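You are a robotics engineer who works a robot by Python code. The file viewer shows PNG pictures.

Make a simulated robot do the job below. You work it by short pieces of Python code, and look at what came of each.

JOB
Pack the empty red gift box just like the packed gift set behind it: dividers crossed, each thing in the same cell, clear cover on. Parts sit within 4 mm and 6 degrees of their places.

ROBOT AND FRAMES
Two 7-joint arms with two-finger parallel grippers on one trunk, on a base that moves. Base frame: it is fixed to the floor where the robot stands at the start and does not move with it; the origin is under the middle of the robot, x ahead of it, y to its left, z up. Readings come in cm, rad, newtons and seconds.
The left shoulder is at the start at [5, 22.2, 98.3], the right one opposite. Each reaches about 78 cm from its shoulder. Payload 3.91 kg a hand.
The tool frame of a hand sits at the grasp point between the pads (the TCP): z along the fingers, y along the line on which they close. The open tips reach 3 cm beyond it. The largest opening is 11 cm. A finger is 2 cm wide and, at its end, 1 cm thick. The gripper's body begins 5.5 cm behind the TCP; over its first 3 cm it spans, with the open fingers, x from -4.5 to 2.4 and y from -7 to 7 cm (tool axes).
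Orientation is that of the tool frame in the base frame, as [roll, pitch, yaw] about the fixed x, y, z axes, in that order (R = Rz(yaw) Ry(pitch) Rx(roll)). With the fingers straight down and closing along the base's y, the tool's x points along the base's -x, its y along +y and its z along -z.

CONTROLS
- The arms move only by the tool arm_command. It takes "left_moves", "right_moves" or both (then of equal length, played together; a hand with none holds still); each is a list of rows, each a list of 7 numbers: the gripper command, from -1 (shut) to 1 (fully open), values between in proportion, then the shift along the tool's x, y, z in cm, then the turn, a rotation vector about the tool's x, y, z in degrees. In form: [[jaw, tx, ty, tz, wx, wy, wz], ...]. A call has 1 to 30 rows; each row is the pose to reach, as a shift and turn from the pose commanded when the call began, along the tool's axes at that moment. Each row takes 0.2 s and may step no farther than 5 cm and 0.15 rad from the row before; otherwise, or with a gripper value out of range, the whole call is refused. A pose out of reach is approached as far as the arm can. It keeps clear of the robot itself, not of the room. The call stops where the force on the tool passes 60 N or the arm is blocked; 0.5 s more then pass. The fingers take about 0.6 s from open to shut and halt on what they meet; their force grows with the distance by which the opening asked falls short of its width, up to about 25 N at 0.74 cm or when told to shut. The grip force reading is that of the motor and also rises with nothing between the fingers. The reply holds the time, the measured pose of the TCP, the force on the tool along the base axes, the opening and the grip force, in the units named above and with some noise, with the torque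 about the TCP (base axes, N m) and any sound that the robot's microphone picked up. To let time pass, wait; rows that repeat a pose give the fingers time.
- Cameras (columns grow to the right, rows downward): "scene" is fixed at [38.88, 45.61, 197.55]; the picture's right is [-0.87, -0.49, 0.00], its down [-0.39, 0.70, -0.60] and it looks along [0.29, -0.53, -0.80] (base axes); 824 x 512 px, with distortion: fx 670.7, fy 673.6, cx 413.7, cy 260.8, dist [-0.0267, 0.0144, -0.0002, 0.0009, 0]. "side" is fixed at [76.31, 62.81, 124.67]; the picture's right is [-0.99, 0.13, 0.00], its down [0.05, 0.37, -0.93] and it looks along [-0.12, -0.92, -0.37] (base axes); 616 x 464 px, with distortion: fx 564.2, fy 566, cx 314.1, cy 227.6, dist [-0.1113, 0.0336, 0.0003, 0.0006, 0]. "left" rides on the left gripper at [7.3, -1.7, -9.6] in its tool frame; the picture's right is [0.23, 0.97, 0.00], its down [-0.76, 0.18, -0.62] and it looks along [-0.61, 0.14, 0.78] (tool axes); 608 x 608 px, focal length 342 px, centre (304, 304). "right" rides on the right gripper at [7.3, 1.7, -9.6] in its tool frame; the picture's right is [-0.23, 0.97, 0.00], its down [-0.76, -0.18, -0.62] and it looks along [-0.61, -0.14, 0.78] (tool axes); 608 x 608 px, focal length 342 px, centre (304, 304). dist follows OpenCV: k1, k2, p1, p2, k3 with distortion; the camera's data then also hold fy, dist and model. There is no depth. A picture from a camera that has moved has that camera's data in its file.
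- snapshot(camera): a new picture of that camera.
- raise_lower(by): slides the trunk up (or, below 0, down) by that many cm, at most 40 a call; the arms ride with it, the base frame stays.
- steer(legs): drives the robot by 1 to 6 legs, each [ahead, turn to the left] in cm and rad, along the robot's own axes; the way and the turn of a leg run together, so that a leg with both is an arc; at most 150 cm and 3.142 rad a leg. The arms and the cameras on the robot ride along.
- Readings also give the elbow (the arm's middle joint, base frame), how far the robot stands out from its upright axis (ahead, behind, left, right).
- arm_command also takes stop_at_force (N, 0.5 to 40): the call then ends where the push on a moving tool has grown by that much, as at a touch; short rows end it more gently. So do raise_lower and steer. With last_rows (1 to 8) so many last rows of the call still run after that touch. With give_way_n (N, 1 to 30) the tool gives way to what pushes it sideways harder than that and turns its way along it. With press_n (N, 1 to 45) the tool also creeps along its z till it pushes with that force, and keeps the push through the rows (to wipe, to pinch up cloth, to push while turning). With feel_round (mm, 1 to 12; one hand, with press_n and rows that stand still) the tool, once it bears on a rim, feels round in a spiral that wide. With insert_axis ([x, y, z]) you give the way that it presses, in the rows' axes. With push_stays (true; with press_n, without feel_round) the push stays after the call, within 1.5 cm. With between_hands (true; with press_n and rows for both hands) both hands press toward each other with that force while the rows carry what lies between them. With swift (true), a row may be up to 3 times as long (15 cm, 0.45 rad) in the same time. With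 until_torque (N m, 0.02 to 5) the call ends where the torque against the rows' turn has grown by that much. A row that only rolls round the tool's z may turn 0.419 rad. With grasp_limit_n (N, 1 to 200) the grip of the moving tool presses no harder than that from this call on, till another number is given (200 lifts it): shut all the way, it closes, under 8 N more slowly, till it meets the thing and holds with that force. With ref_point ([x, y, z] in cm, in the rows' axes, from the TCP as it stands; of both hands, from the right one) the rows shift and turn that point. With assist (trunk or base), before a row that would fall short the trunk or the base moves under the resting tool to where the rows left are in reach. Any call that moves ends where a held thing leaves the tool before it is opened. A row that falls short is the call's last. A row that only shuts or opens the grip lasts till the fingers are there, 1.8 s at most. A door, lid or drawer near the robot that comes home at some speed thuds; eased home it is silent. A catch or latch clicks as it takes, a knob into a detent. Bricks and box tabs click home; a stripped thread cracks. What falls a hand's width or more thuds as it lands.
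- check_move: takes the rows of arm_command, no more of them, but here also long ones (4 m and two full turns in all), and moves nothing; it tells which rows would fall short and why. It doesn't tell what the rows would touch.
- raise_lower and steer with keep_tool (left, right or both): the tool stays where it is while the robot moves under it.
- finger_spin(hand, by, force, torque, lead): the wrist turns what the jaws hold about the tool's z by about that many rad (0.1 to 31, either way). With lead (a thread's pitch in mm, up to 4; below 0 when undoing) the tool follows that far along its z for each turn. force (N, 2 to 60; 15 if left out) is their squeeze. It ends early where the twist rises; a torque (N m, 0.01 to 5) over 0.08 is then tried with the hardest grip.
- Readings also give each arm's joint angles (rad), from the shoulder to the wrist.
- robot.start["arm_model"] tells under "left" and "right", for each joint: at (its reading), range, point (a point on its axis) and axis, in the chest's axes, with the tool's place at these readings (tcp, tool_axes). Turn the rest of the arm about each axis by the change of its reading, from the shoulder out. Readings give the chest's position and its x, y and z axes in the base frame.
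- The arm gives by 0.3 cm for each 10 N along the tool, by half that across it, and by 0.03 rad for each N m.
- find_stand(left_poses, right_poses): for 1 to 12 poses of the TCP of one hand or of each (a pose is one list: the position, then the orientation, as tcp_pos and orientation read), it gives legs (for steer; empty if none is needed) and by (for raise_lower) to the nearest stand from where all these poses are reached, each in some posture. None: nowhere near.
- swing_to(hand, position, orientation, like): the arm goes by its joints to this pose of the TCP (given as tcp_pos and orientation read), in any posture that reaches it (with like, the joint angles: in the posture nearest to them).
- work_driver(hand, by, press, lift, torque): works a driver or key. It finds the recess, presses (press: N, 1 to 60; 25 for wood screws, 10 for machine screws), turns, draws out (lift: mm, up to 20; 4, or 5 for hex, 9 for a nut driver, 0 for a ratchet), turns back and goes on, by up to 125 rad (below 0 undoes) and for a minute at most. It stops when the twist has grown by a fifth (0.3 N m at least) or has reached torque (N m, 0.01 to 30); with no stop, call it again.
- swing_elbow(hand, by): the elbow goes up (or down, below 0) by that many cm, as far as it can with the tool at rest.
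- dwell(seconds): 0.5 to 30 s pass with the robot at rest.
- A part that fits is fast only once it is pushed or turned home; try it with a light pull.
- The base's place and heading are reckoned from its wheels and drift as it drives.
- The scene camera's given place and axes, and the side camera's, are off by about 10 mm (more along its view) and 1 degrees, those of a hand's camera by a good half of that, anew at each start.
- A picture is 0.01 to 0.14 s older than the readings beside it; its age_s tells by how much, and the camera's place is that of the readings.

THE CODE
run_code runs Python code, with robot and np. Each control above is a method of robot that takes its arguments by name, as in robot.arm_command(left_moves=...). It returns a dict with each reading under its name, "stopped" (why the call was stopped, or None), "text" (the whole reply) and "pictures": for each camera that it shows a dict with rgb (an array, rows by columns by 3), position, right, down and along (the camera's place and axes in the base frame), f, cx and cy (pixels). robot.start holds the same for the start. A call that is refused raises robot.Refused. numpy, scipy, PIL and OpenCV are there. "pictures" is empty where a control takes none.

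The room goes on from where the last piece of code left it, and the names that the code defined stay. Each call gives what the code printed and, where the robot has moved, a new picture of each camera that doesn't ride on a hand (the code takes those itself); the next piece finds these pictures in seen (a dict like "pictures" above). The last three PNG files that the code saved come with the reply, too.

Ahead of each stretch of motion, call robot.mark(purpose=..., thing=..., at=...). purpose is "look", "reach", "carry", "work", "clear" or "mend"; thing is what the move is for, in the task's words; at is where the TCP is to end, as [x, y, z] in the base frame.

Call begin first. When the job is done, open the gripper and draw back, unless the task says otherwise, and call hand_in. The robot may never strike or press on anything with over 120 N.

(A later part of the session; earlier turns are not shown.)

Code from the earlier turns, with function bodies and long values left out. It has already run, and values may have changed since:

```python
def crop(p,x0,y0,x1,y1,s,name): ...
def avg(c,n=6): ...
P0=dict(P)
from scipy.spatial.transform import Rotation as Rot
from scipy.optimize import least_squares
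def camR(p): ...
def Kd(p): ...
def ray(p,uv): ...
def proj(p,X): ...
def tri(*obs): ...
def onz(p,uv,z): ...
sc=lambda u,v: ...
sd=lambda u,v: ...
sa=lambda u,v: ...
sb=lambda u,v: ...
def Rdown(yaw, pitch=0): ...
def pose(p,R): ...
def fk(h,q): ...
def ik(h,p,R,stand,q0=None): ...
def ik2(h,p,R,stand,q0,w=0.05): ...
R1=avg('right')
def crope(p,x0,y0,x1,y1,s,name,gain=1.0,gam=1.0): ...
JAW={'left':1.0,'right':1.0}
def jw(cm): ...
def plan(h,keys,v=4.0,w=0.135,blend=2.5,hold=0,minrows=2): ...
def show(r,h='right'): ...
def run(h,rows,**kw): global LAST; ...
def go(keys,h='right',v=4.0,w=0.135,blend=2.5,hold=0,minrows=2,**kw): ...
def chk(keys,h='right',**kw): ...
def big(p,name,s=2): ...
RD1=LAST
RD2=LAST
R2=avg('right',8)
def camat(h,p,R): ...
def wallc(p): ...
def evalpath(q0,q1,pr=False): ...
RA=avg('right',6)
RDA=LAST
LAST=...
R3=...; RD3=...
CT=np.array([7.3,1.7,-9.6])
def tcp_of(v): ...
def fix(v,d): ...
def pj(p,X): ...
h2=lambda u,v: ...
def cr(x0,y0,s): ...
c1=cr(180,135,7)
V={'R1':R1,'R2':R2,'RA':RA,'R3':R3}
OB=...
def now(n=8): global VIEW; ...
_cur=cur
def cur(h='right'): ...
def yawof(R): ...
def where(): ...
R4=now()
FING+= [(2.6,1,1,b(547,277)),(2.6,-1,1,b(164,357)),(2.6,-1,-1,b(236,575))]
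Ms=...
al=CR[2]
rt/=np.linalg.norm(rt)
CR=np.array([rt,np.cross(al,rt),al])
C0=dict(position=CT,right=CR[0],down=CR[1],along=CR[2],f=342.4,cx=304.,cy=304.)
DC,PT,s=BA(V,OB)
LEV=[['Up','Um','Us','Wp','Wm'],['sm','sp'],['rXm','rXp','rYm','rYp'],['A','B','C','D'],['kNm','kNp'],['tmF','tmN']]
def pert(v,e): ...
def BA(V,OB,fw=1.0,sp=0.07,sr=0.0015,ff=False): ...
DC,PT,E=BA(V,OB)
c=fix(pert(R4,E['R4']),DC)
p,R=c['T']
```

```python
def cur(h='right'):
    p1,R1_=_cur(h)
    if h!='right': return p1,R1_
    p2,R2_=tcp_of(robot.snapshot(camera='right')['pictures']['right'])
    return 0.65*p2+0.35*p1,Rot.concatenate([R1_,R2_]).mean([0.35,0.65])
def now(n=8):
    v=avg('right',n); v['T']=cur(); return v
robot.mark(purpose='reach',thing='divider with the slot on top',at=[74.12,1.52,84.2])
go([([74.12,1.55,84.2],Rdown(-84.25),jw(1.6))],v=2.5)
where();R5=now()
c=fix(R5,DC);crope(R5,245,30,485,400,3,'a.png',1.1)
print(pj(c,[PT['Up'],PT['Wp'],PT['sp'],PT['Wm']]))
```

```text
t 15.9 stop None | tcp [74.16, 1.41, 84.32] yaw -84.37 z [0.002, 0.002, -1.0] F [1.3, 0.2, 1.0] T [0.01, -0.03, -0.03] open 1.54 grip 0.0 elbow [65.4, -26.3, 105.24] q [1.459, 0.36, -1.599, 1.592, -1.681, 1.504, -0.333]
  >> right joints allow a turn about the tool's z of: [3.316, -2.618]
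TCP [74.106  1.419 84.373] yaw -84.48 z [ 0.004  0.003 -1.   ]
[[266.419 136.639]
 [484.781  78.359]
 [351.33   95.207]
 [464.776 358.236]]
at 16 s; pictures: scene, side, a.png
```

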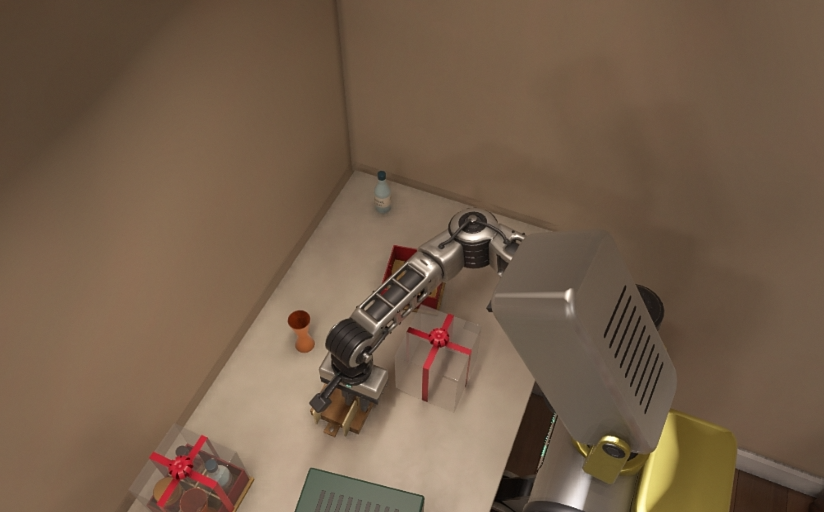

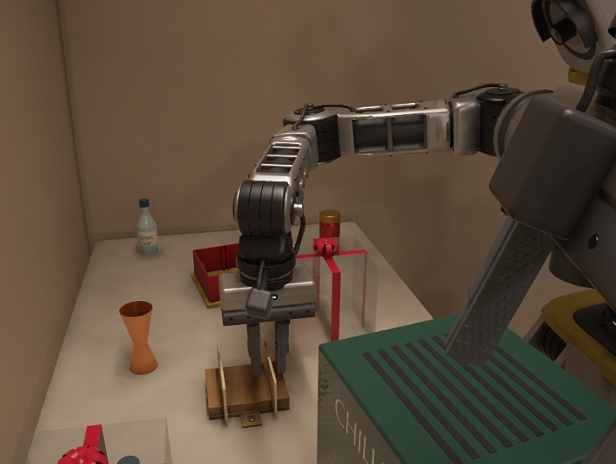

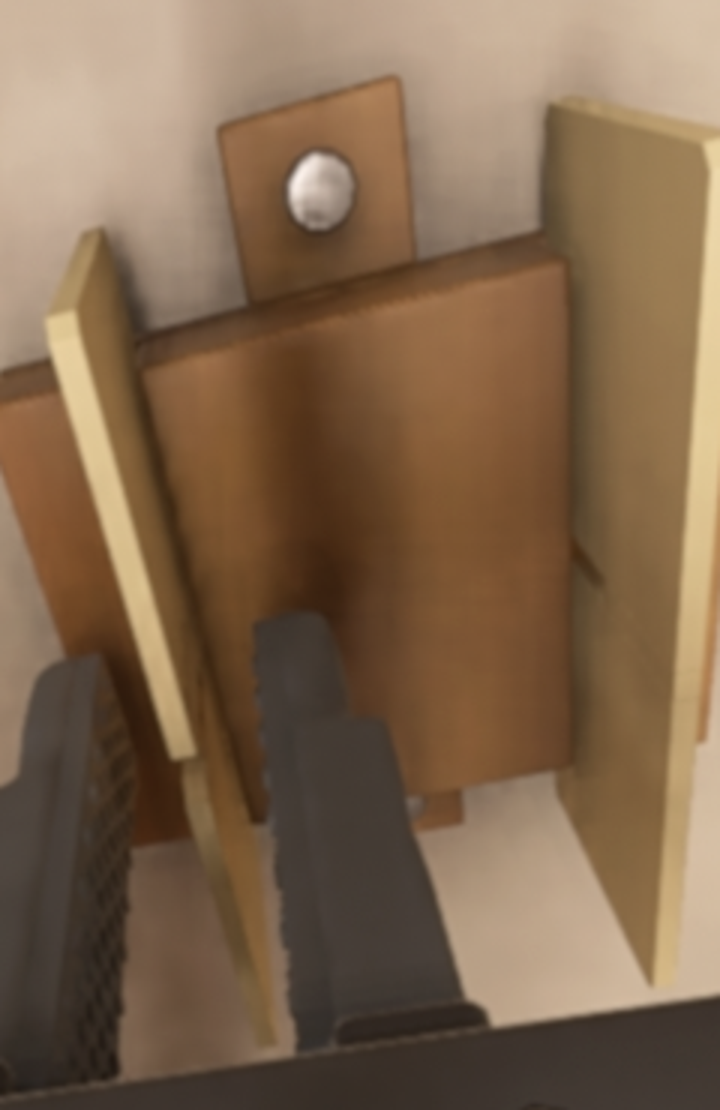

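```python
V['R5']=R5;a=cr(245,30,3)
OB['R5']=dict(Up=a(62,318),sp=a(321,190),Wm=a(663,984),Um=a(266,1045),tmF=a(464,824))
def grip(j=-1,**kw): return run('right',[[j,0,0,0,0,0,0]],**kw)
grip()
G1=now()
p,R=where()
robot.mark(purpose='carry',thing='divider with the slot on top',at=[78.78,-29.11,84.3])
go([(p+[0,0,5.5],None,None),([76,-6,93.5],Rdown(-82),None),([78.5,-25,93.5],Rdown(-74.5),None),([78.78,-29.11,91],Rdown(-73.55),None)],v=3.6,hold=1)
where();R6=now();big(R6,'r.png')
```

```text
t 16.5 stop None | tcp [74.16, 1.41, 84.31] yaw -84.37 z [0.002, 0.002, -1.0] F [0.4, 0.5, -0.2] T [0.04, 0.0, -0.01] open 0.24 grip 25.1 elbow [65.4, -26.3, 105.24] q [1.459, 0.36, -1.599, 1.592, -1.681, 1.504, -0.333]
  >> right joints allow a turn about the tool's z of: [3.316, -2.618]
TCP [74.106  1.418 84.357] yaw -84.49 z [ 0.004  0.003 -1.   ]
t 19.5 stop None | tcp [78.99, -28.94, 90.85] yaw -73.37 z [-0.006, -0.001, -1.0] F [0.3, -0.1, 0.8] T [-0.04, 0.0, -0.01] open 0.24 grip 24.8 elbow [54.52, -43.94, 108.59] q [1.513, 1.082, -1.475, 1.602, -1.595, 1.623, -1.246]
  >> right joints allow a turn about the tool's z of: [4.189, -1.745]
TCP [ 78.934 -28.983  90.888] yaw -73.33 z [-0.006 -0.001 -1.   ]
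at 19 s; pictures: scene, side, r.png
```

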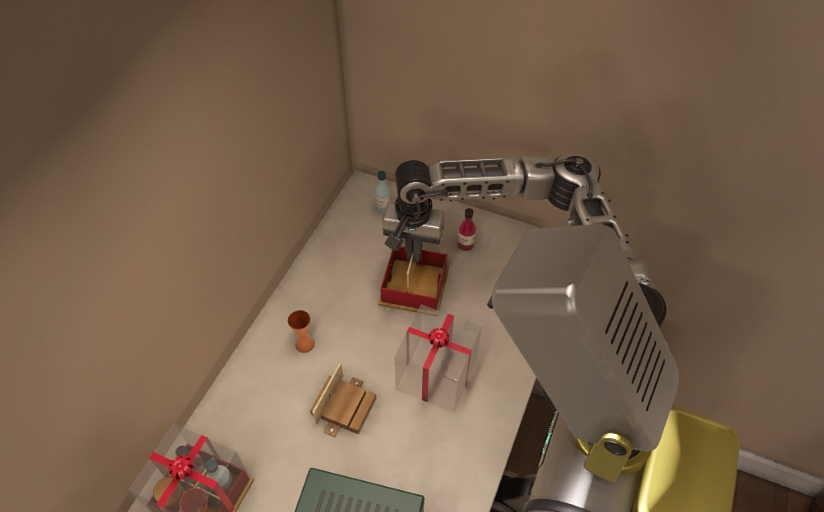

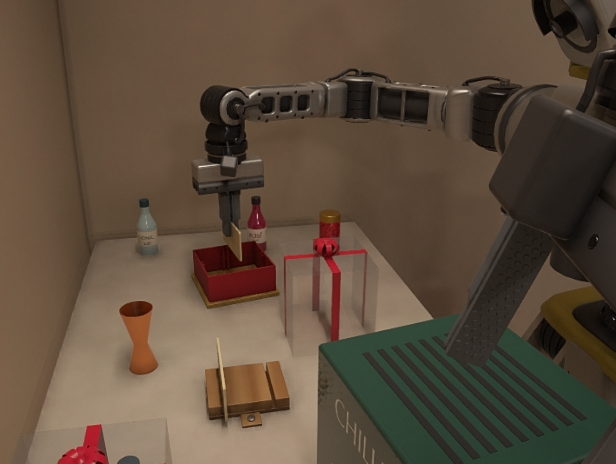

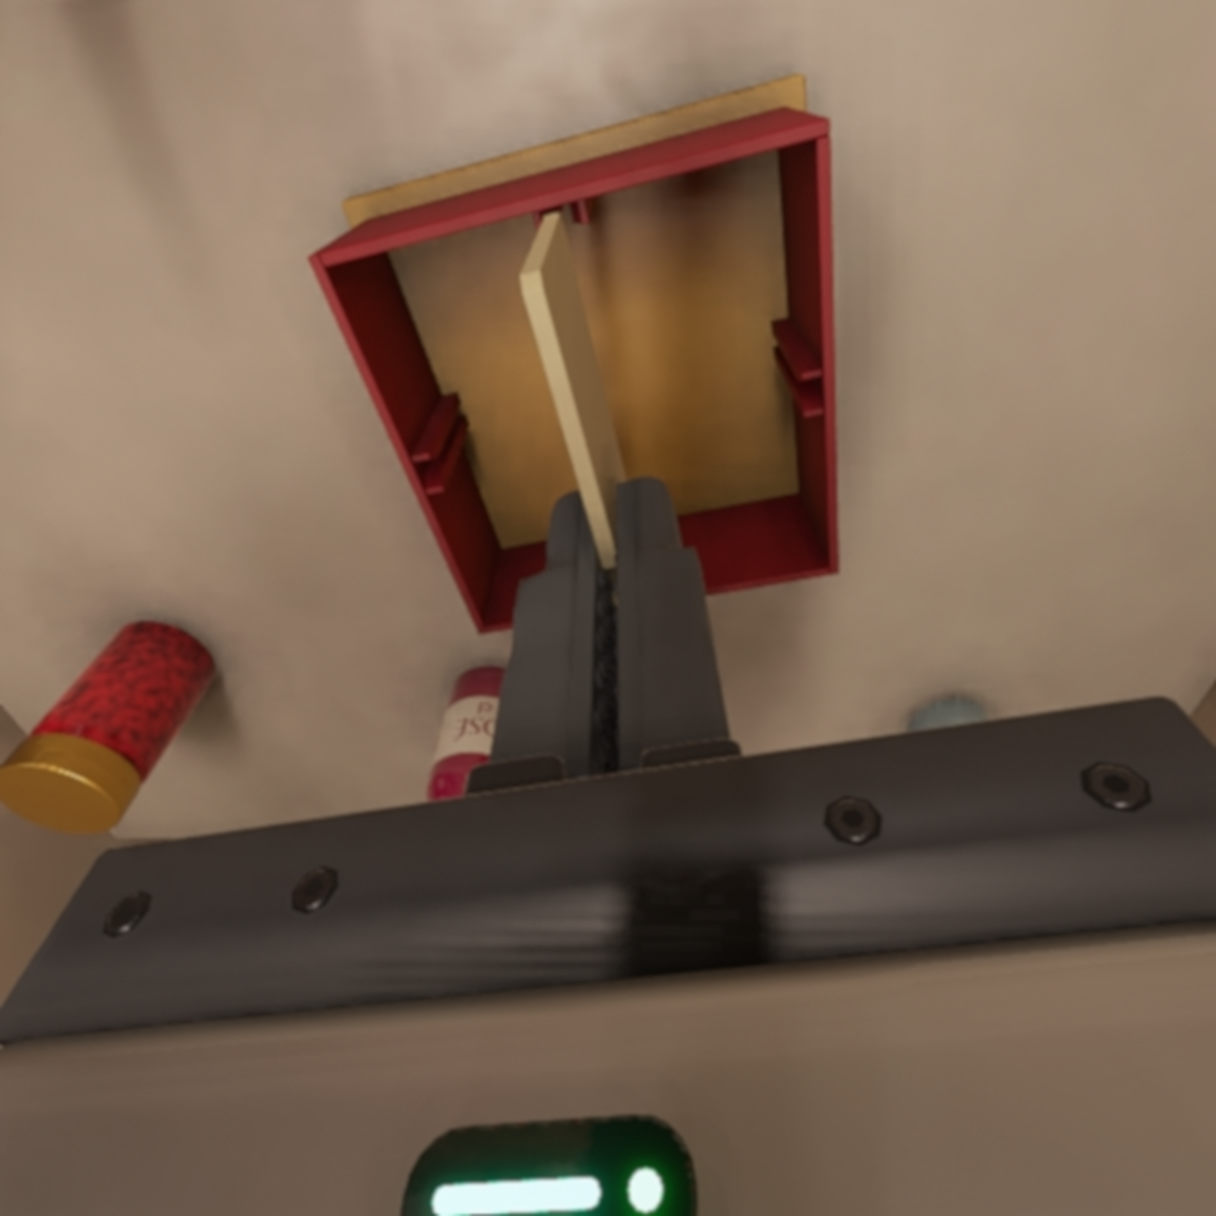

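```python
crope(R6,145,25,425,175,5,'a.png',1.4);crope(R6,185,150,435,330,5,'b.png',1.6);crope(R6,250,85,310,155,14,'c.png',1.4)
```

```text
at 19 s; pictures: a.png, b.png, c.png
```

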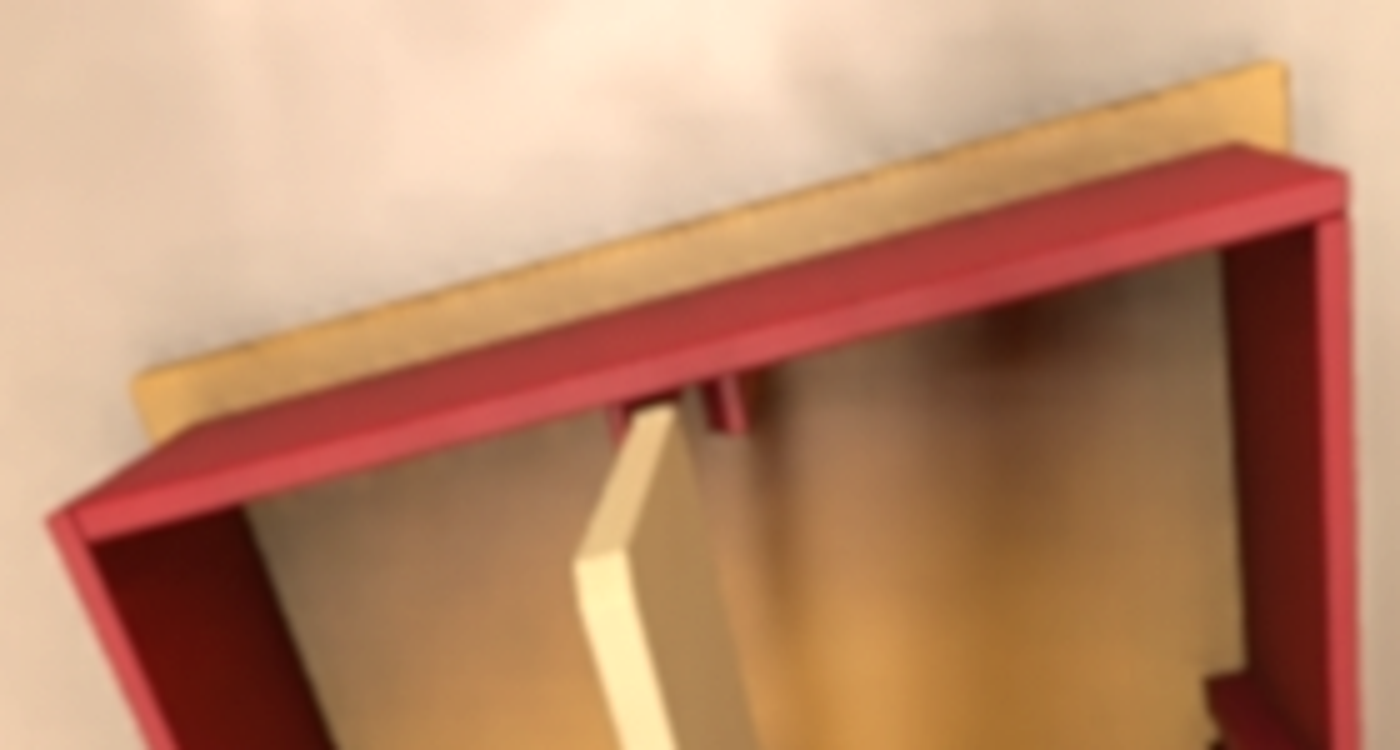

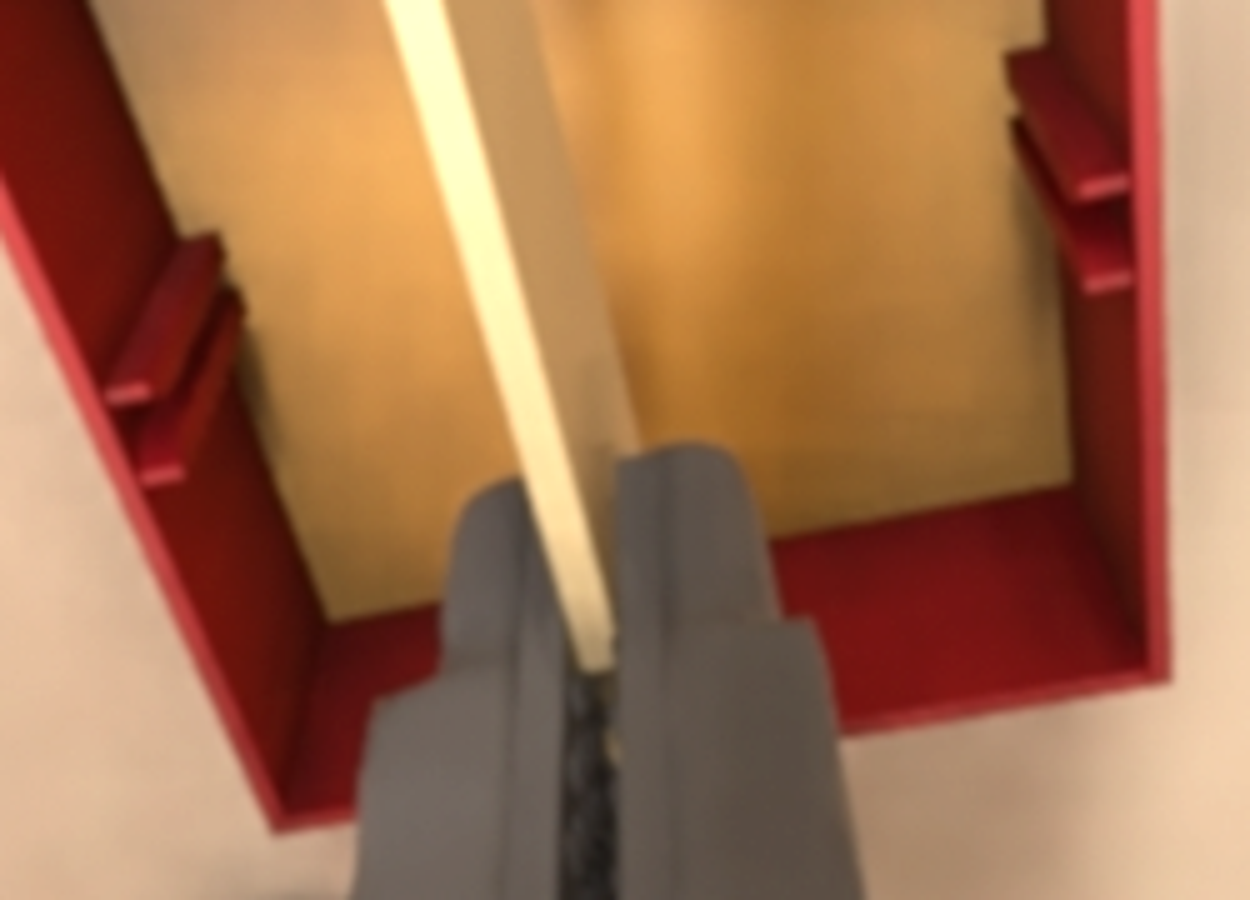

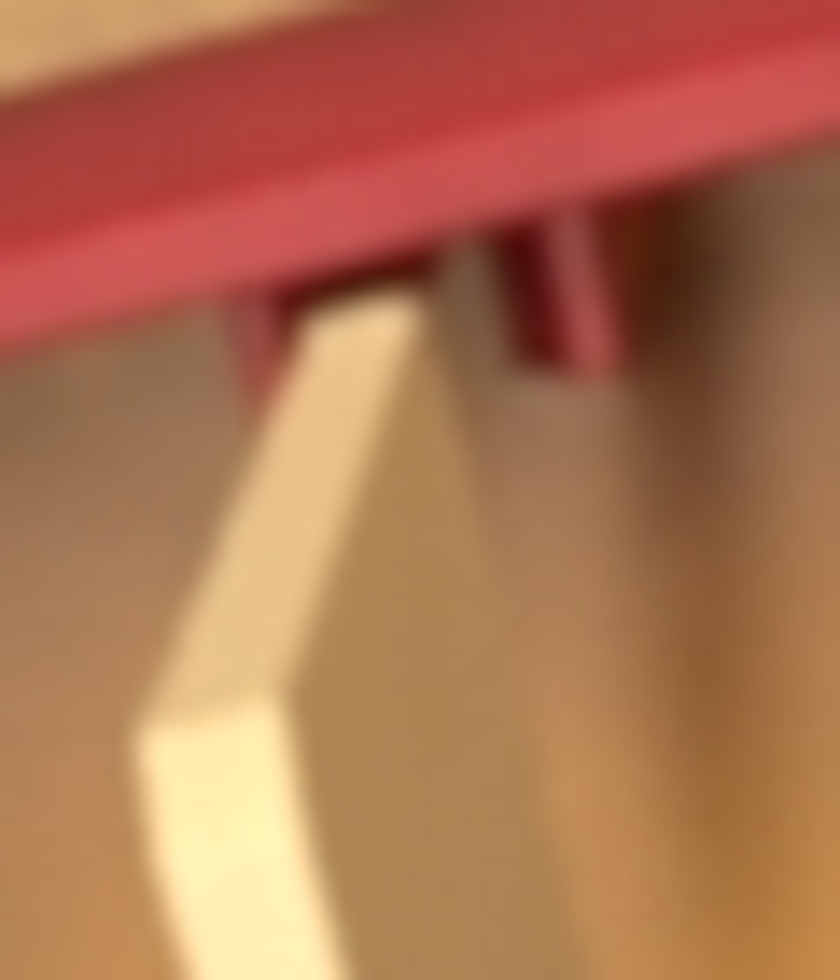

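```python
a=cr(145,25,5);b=cr(185,150,5);cc=cr(250,85,14)
V['R6']=R6;OB['R6']=dict(C=a(46,519),D=a(1350,175),B=b(273,836),A=b(1172,682),plC=a(130,379),jar=h2(63,797))
del OB['R6']['jar']
OB['R1']['C']=c1(822,280)
DC,PT,E=BA(V,OB)
for k in 'ABCD': print(k,PT[k])
print(PT['plC'],PT['Us'],PT['Up'],PT['Um'],PT['Wp'],PT['Wm']);print(E['R6'],E['R5'])
c=fix(pert(R6,E['R6']),DC);p,R=c['T']
zt=np.mean([PT[k][2] for k in 'ABCD'])
Q={k:onz(c,OB['R6'][k],zt) for k in 'ABCD'}
def sq(Q):
    cen=np.mean([Q[k] for k in 'ABCD'],0);ex=(Q['A']+Q['D']-Q['B']-Q['C'])/2;ey=(Q['C']+Q['D']-Q['A']-Q['B'])/2
    return cen,np.degrees(np.arctan2(ex[1],ex[0])),np.degrees(np.arctan2(-ey[0],ey[1])),np.linalg.norm(ex),np.linalg.norm(ey)
print(sq(Q),sq(PT))
print('inner',onz(c,a(92,543),zt),onz(c,a(1315,222),zt),np.linalg.norm(onz(c,a(92,543),zt)-onz(c,a(1315,222),zt)))
print('box centre in tool',R.inv().apply(sq(Q)[0]-p), 'TCP',p,yawof(R))
ct=fix(C0,DC)
def ony(c,uv,y=0):
    o,v=ray(c,uv);return o+v*(y-o[1])/v[1]
def onax(c,uv,k,val):
    o,v=ray(c,uv);return o+v*(val-o[k])/v[k]
c5=fix(pert(R5,E['R5']),DC);p5,R5r=c5['T']
for k in ['Up','Us','Um']: print(k,R5r.inv().apply(PT[k]-p5))
zz=R5r.inv().apply(PT['Up']-p5)[2]
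print('top end',onax(ct,cc(210,715),2,zz),ony(ct,cc(210,715)),'slot',onax(ct,b(596,670),2,zz-0.1),'bottom end',onax(ct,cc(365,300),0,5.45),ony(ct,cc(365,300)))
print('floor',onax(fix(pert(R6,E['R6']),DC),b(1072,485),2,78.3))
```

```text
d [ 0.358 -0.086 -0.098] [ 0.188 -0.018  0.089] sd [0.041 0.028 0.106] [0.085 0.103 0.101] fing,f [0.951 3.004 0.068 0.   ] rms 0.8511690987582039 max 3.3139282366362623
A [ 85.959 -32.938  83.502]
B [ 74.873 -36.196  83.517]
C [ 71.609 -25.09   83.509]
D [ 82.715 -21.848  83.497]
[ 70.942 -24.723  78.688] [74.143  1.55  83.537] [73.572  6.979 83.434] [74.683 -3.909 83.484] [79.525  7.626 83.474] [80.661 -3.223 83.518]
[-0.003 -0.006 -0.032 -0.001 -0.     0.001] [ 0.024 -0.043 -0.005 -0.     0.001  0.   ]
(array([ 78.785, -29.019,  83.506]), np.float64(16.361398941797134), np.float64(16.309177634484193), np.float64(11.575106275974857), np.float64(11.554134871418992)) (array([ 78.789, -29.018,  83.506]), np.float64(16.323772928435076), np.float64(16.34259632561952), np.float64(11.561852377108428), np.float64(11.565760102603715))
inner [ 71.986 -25.276  83.506] [ 82.516 -22.178  83.506] 10.9760954337033
box centre in tool [ 0.013 -0.101  7.351] TCP [ 78.93  -28.988  90.856] -73.29358092652555
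Up [ 5.629 -0.018  0.947]
Us [0.171 0.027 0.831]
Um [-5.315  0.038  0.87 ]
top end [ 5.628 -0.04   0.947] [5.676 0.    0.692] slot [ 0.409 -0.105  0.847] bottom end [ 5.45  -0.199  7.241] [5.693 0.    5.38 ]
floor [ 85.869 -33.132  78.3  ]
at 19 s; pictures: none, as the robot has not moved
```

```python
BC=np.array([78.787,-29.02,83.5]);BY=16.33
def goto_from(pR,p,R,n=2,jaw=None,hold=0,**kw):
    p0,R0=pR;d=R0.inv().apply(np.array(p)-p0);w=np.degrees((R0.inv()*R).as_rotvec());j0=JAW['right'];j=j0 if jaw is None else jaw
    rows=[[float(j0+(j-j0)*t)]+[float(x) for x in np.r_[d*t,w*t]] for t in np.arange(1,n+1)/n]
    return run('right',rows+[rows[-1]]*hold,**kw)
goto_from((p,R),[78.832,-29.174,89.8],Rdown(BY-90),n=2,hold=1)
where();R7=now()
crope(R7,135,25,445,175,4.5,'a.png',1.4);crope(R7,185,170,445,350,5,'b.png',1.6);crope(R7,250,85,310,155,14,'c.png',1.4)
```

```text
t 20.3 stop None | tcp [78.95, -29.21, 89.85] yaw -73.66 z [0.001, 0.002, -1.0] F [0.2, -0.2, -0.1] T [-0.02, 0.01, 0.01] open 0.24 grip 24.7 elbow [54.1, -43.86, 108.17] q [1.491, 1.093, -1.48, 1.611, -1.606, 1.59, -1.241]
  >> right joints allow a turn about the tool's z of: [4.189, -1.745]
TCP [ 78.886 -29.225  89.838] yaw -73.71 z [ 0.002  0.002 -1.   ]
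at 20 s; pictures: scene, side, a.png, b.png, c.png
```

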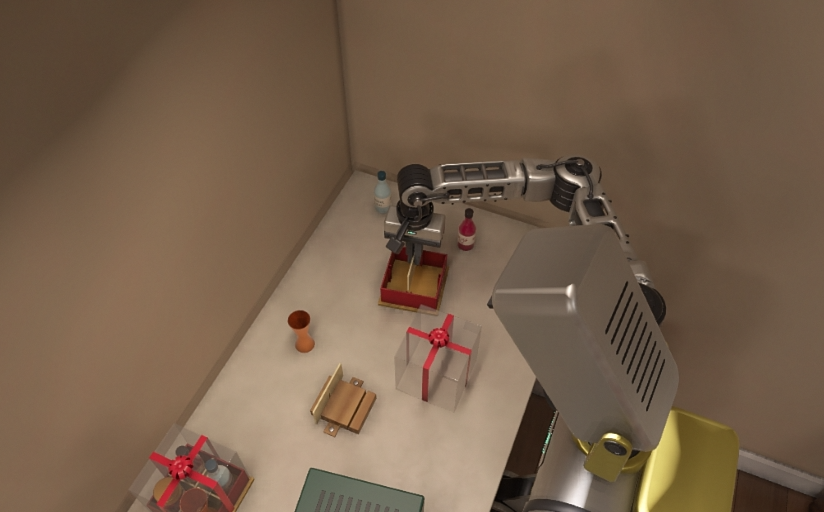

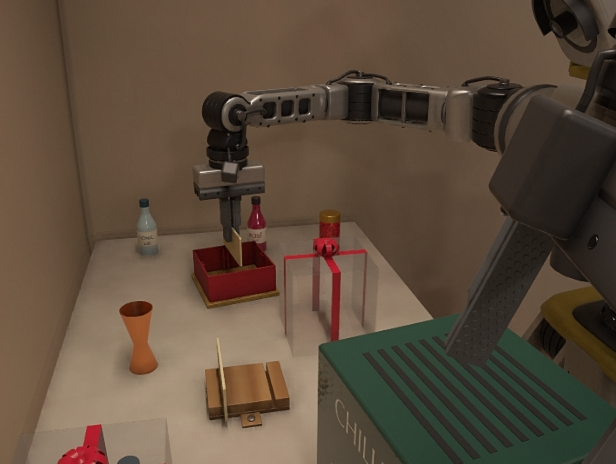

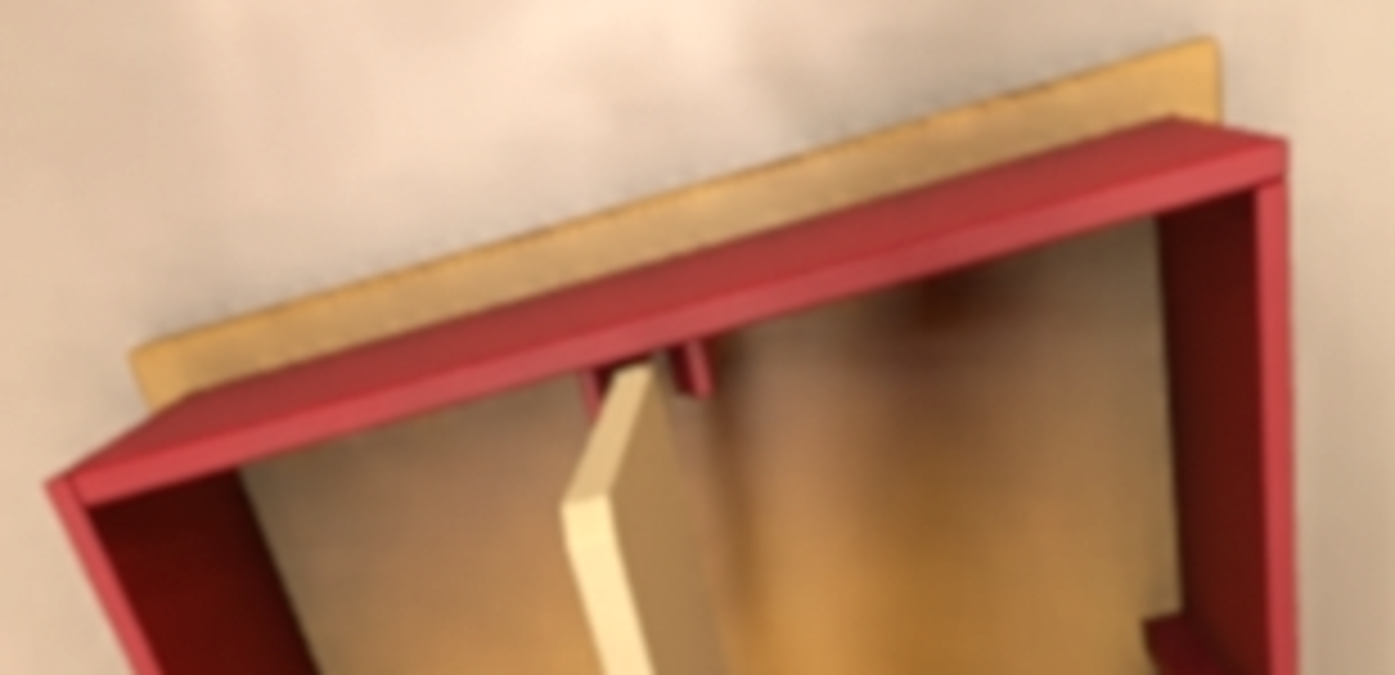

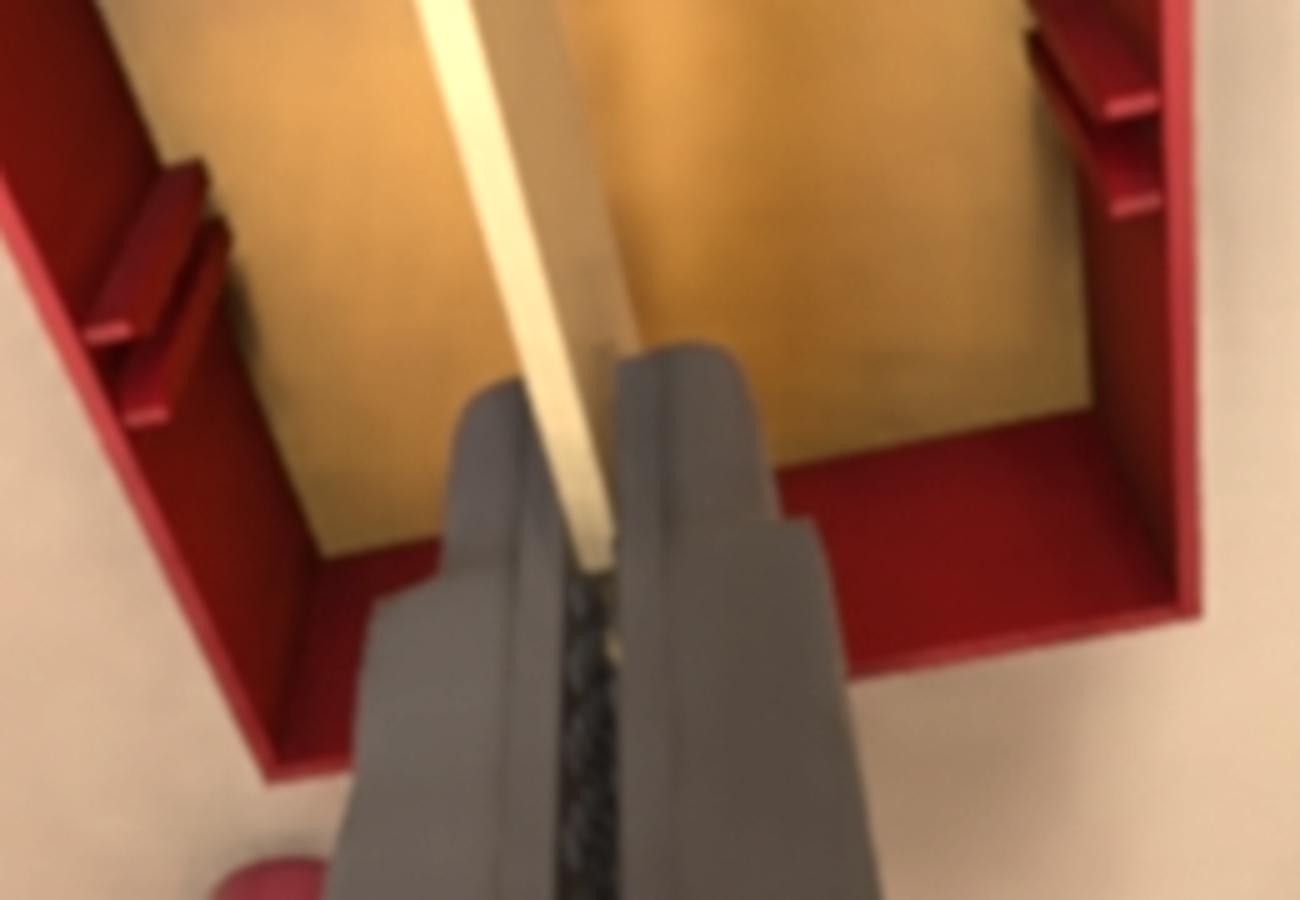

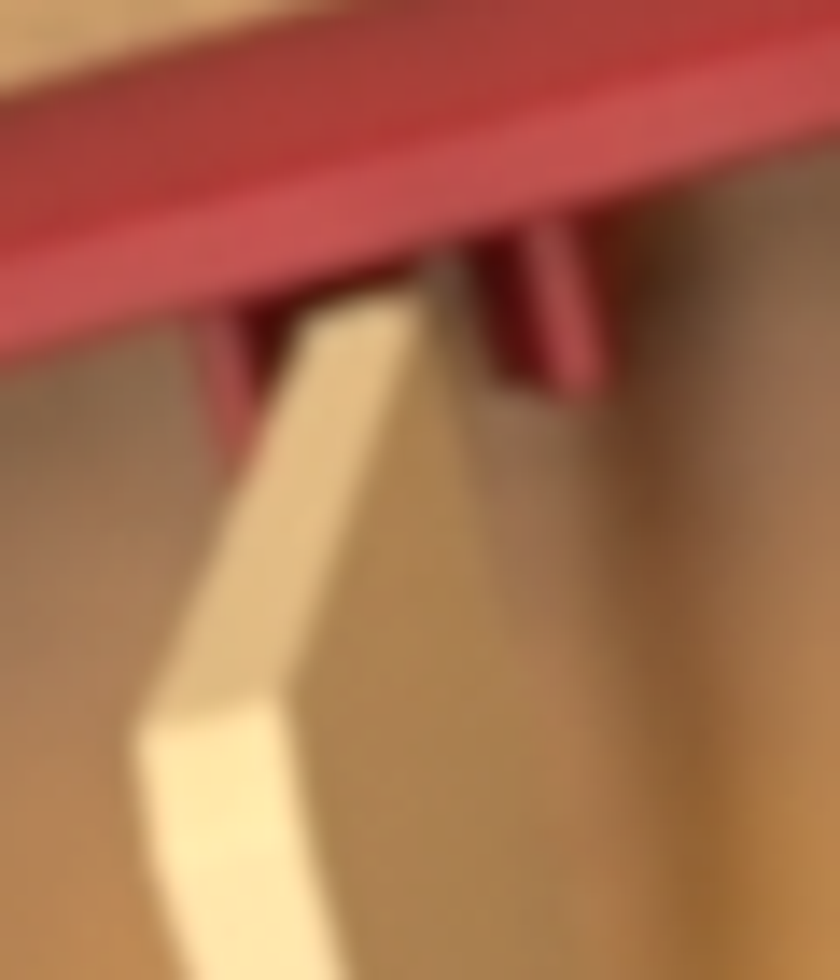

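```python
def relpose(view,obs,pts=None,sp=0.15,sr=0.002):
    pts=pts or PT; X=np.array([pts[k] for k in obs]);uv=np.array(list(obs.values()))
    f=lambda e:np.r_[((pj(fix(pert(view,e),DC),X)-uv)/0.3).ravel(),e[:3]/sp,e[3:]/sr]
    s=least_squares(f,np.zeros(6),x_scale='jac');print('pert',s.x[:3],s.x[3:]*1000,'res',np.abs(s.fun[:-6]).max()*.3);return pert(view,s.x)['T']
a=cr(135,25,4.5);b=cr(185,170,5)
V['R7']=R7;OB['R7']=dict(C=a(43,482),D=a(1288,142),B=b(268,786),A=b(1203,616),plC=a(127,356))
p,R=relpose(R7,OB['R7']);print(p,yawof(R),R.as_matrix()[:,2]);print('box centre in tool',R.inv().apply(BC-p))
```

```text
pert [-0.042  0.082  0.001] [ 0.514 -1.827 -1.8  ] res 0.7325737161344251
[ 78.844 -29.143  89.839] -73.8135390776101 [ 0.003  0.002 -1.   ]
box centre in tool [ 0.127 -0.046  6.339]
at 20 s; pictures: none, as the robot has not moved
```

```python
goto_from((p,R),[78.83,-29.17,83.9],Rdown(BY-90),n=12,stop_at_force=5)
where();R8=now();big(R8,'r.png')
```

```text
t 23.4 stop stopped in row 12 (right hand): the force on the tool changed by as much as was asked; the commanded pose now lies on the row's line, as far along as the tool got | tcp [78.99, -29.21, 84.5] yaw -73.66 z [0.001, 0.002, -1.0] F [-0.5, 0.5, 1.2] T [0.01, 0.05, -0.02] open 0.24 grip 25.0 elbow [54.11, -44.16, 106.62] q [1.386, 1.08, -1.51, 1.588, -1.66, 1.468, -1.246]
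  >> right joints allow a turn about the tool's z of: [4.189, -1.745]
  >> stopped in row 12 (right hand): the force on the tool changed by as much as was asked; the commanded pose now lies on the row's line, as far along as the tool got
TCP [ 78.866 -29.228  84.598] yaw -73.75 z [ 0.002  0.003 -1.   ]
at 23 s; pictures: scene, side, r.png
```

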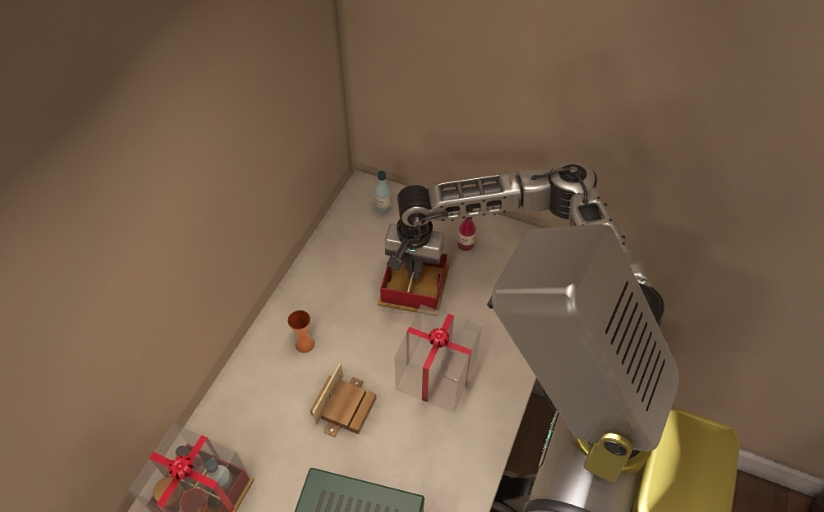

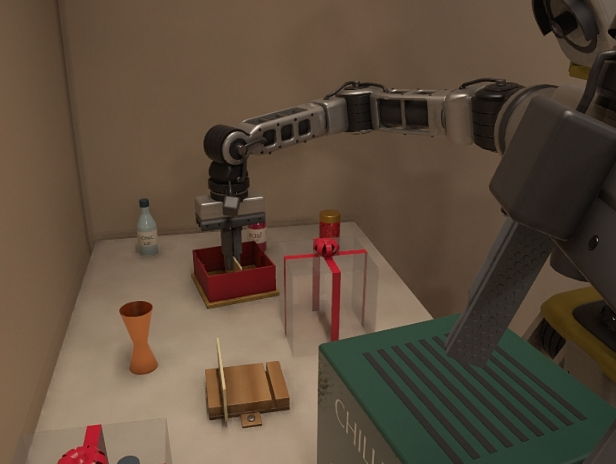

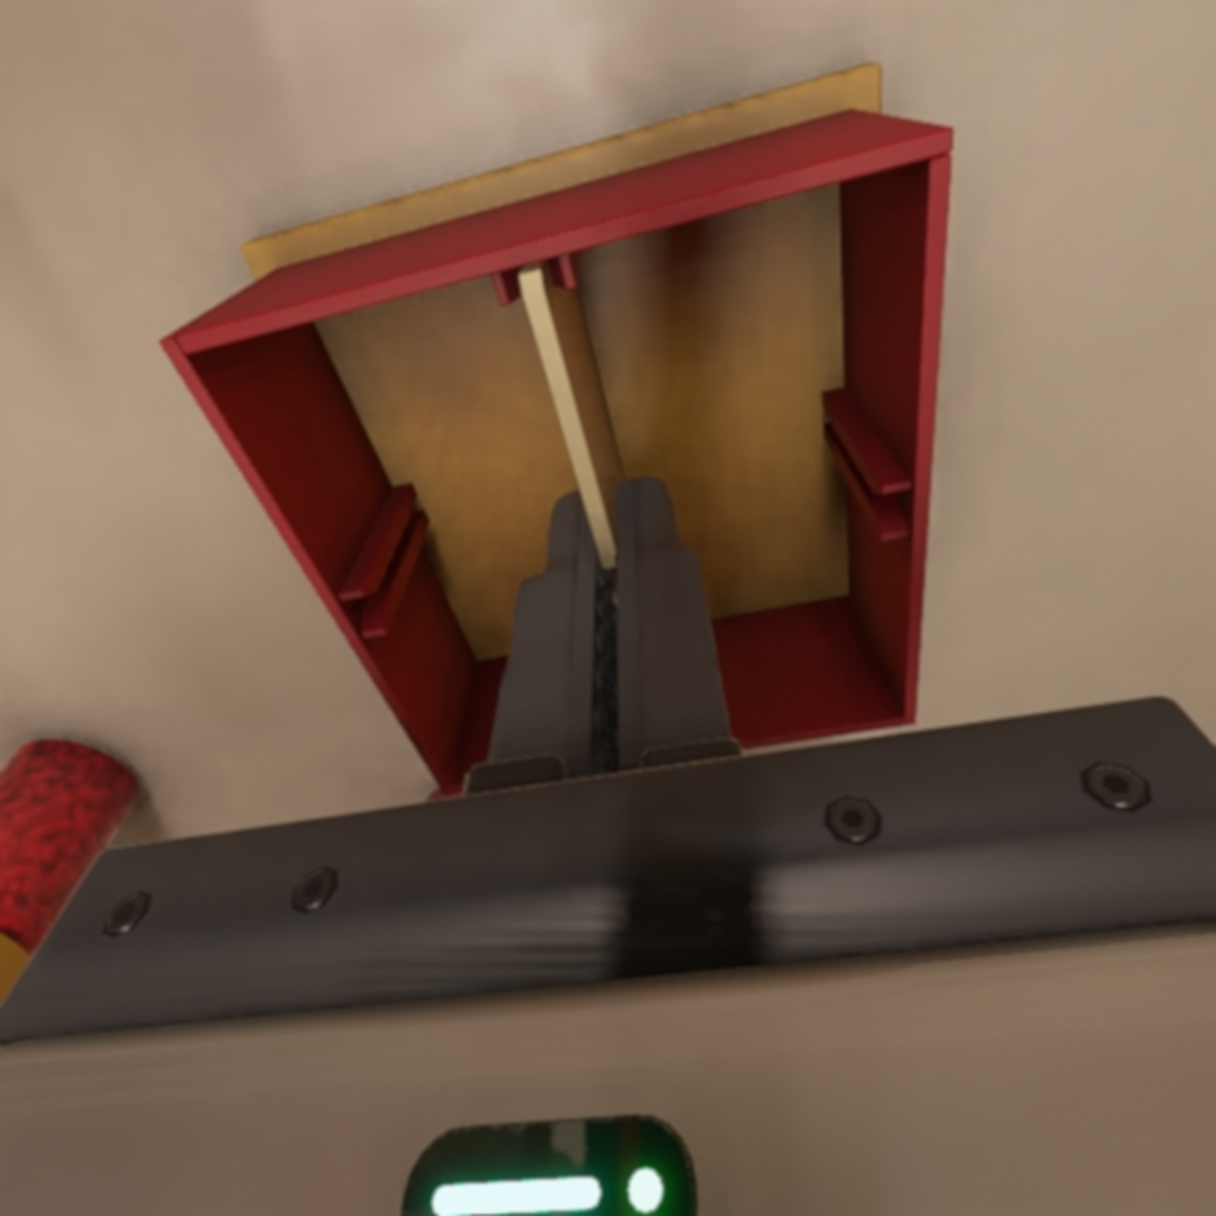

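```python
robot.mark(purpose='clear',thing='divider with the slot on top',at=[78.85,-29.2,90])
grip(jw(2.0))
p,R=cur()
robot.mark(purpose='reach',thing='divider with the slot below',at=[79.9,4.09,84.35])
go([(p+[0,0,5.5],None,None),([79.2,-22,92],Rdown(-76),None),([79.9,2,92],Rdown(-84.1),None),([79.9,4.09,89],Rdown(-84.1),None),([79.9,4.09,84.35],Rdown(-84.1),None)],v=3.8,hold=1)
where();R9=now();big(R9,'r.png')
c=fix(R9,DC);print(pj(c,[PT['Wp'],PT['sp'],PT['Wm'],PT['kNp']])*2)
```

```text
t 24.0 stop None | tcp [78.91, -29.26, 84.4] yaw -73.72 z [-0.008, -0.001, -1.0] F [0.1, 0.2, -0.2] T [0.0, -0.04, 0.0] open 2.03 grip 0.1 elbow [54.46, -43.78, 106.39] q [1.388, 1.077, -1.511, 1.585, -1.658, 1.477, -1.248]
  >> right joints allow a turn about the tool's z of: [4.189, -1.745]
t 27.1 stop None | tcp [79.73, 4.21, 84.34] yaw -83.86 z [0.002, 0.001, -1.0] F [0.1, -0.1, -0.7] T [-0.02, -0.02, 0.02] open 2.03 grip 0.0 elbow [65.69, -20.99, 104.99] q [1.407, 0.187, -1.532, 1.222, -1.726, 1.52, -0.545]
  >> right joints allow a turn about the tool's z of: [3.491, -2.443]
TCP [79.669  4.195 84.362] yaw -83.88 z [ 0.002  0.001 -1.   ]
[[585.608 413.588]
 [467.761 364.633]
 [689.244 810.364]
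 [278.328 485.292]]
at 27 s; pictures: scene, side, r.png
```

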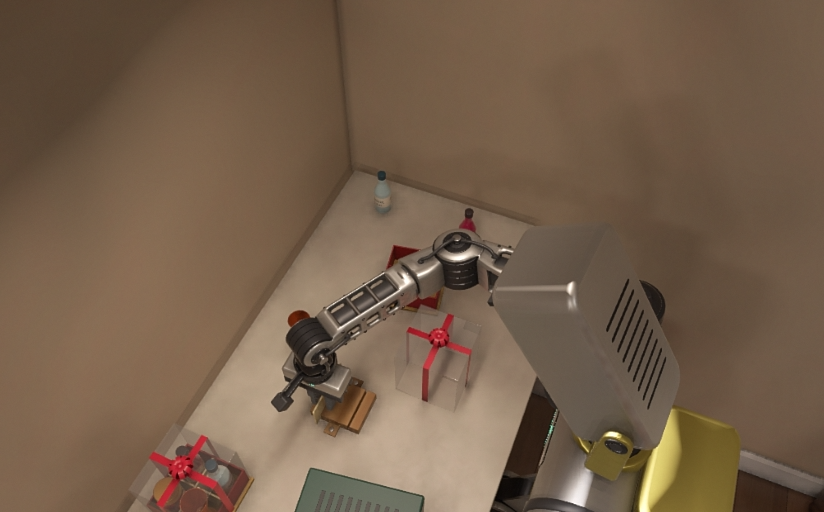

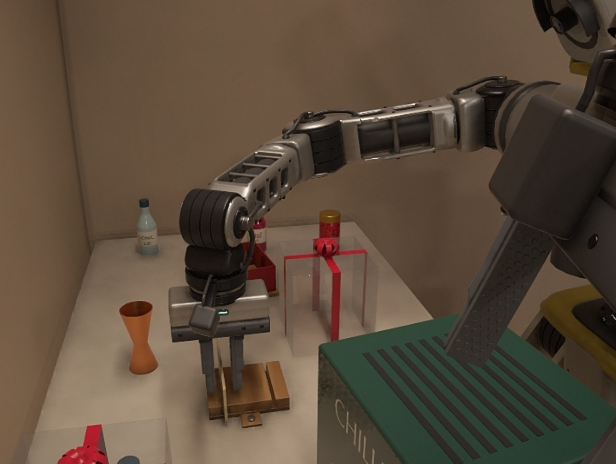

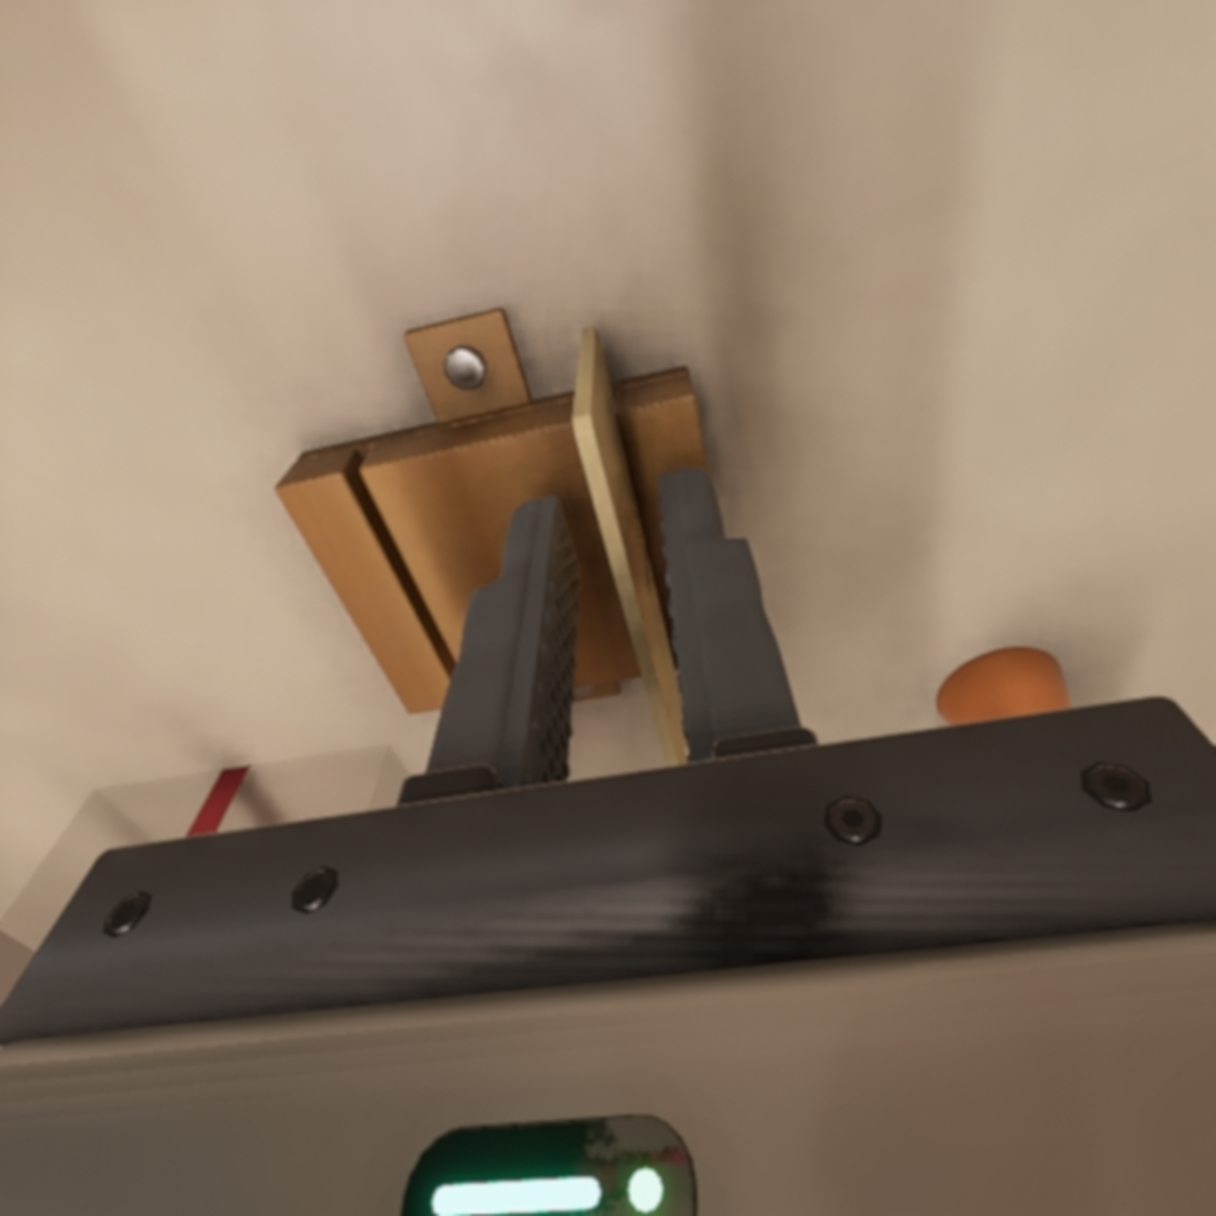

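```python
V['R9']=R9;OB['R9']=dict(Wp=h2(582,417),sp=h2(465,367),kNp=h2(276,488),kNm=h2(410,714),rYpb=h2(236,769))
p,R=relpose(R9,OB['R9']);Wc=(PT['Wp']+PT['Wm'])/2
off=R.inv().apply(Wc-p);print(off,R.inv().apply(PT['Wp']-p),R.inv().apply(PT['Wm']-p))
dy=float(R.inv().apply(PT['Wp']-p)[1]*0.67+R.inv().apply(PT['Wm']-p)[1]*0.33)
run('right',[[jw(1.2),0,dy,0,0,0,0.2],[-1,0,dy,0,0,0,0.2],[-1,0,dy,0,0,0,0.2]])
G2=now();p,R=where()
robot.mark(purpose='carry',thing='divider with the slot below',at=[76.9,-29.6,84.5])
ex=Rot.from_euler('z',BY,degrees=True).apply([1,0,0]);ey=Rot.from_euler('z',BY,degrees=True).apply([0,1,0])
T2=BC-ex*2.0
keys=[(p+[0,0,6],None,None),([80,-2,95],Rdown(-70),None),([79,-22,96],Rdown(-5),None),([T2[0],T2[1],93],Rdown(BY),None),([T2[0],T2[1],90.6],Rdown(BY),None)]
chk(keys,v=3.6)
crope(G2,250,150,370,400,5,'a.png',1.3)
```

```text
pert [ 0.047  0.012 -0.087] [ 1.954 -0.536 -0.936] res 0.3391117562470072
[-2.037  0.16   0.774] [3.418 0.169 0.81 ] [-7.491  0.152  0.739]
t 27.8 stop None | tcp [79.88, 4.3, 84.29] yaw -83.86 z [0.002, 0.001, -1.0] F [0.1, 0.0, 0.0] T [0.01, 0.02, 0.0] open 0.17 grip 25.0 elbow [65.69, -20.99, 104.99] q [1.407, 0.185, -1.532, 1.215, -1.726, 1.52, -0.55]
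  >> right joints allow a turn about the tool's z of: [3.84, -2.443]
TCP [79.837  4.273 84.305] yaw -83.86 z [ 0.002  0.001 -1.   ]
17 every row is in reach
at 28 s; pictures: scene, side, a.png
```

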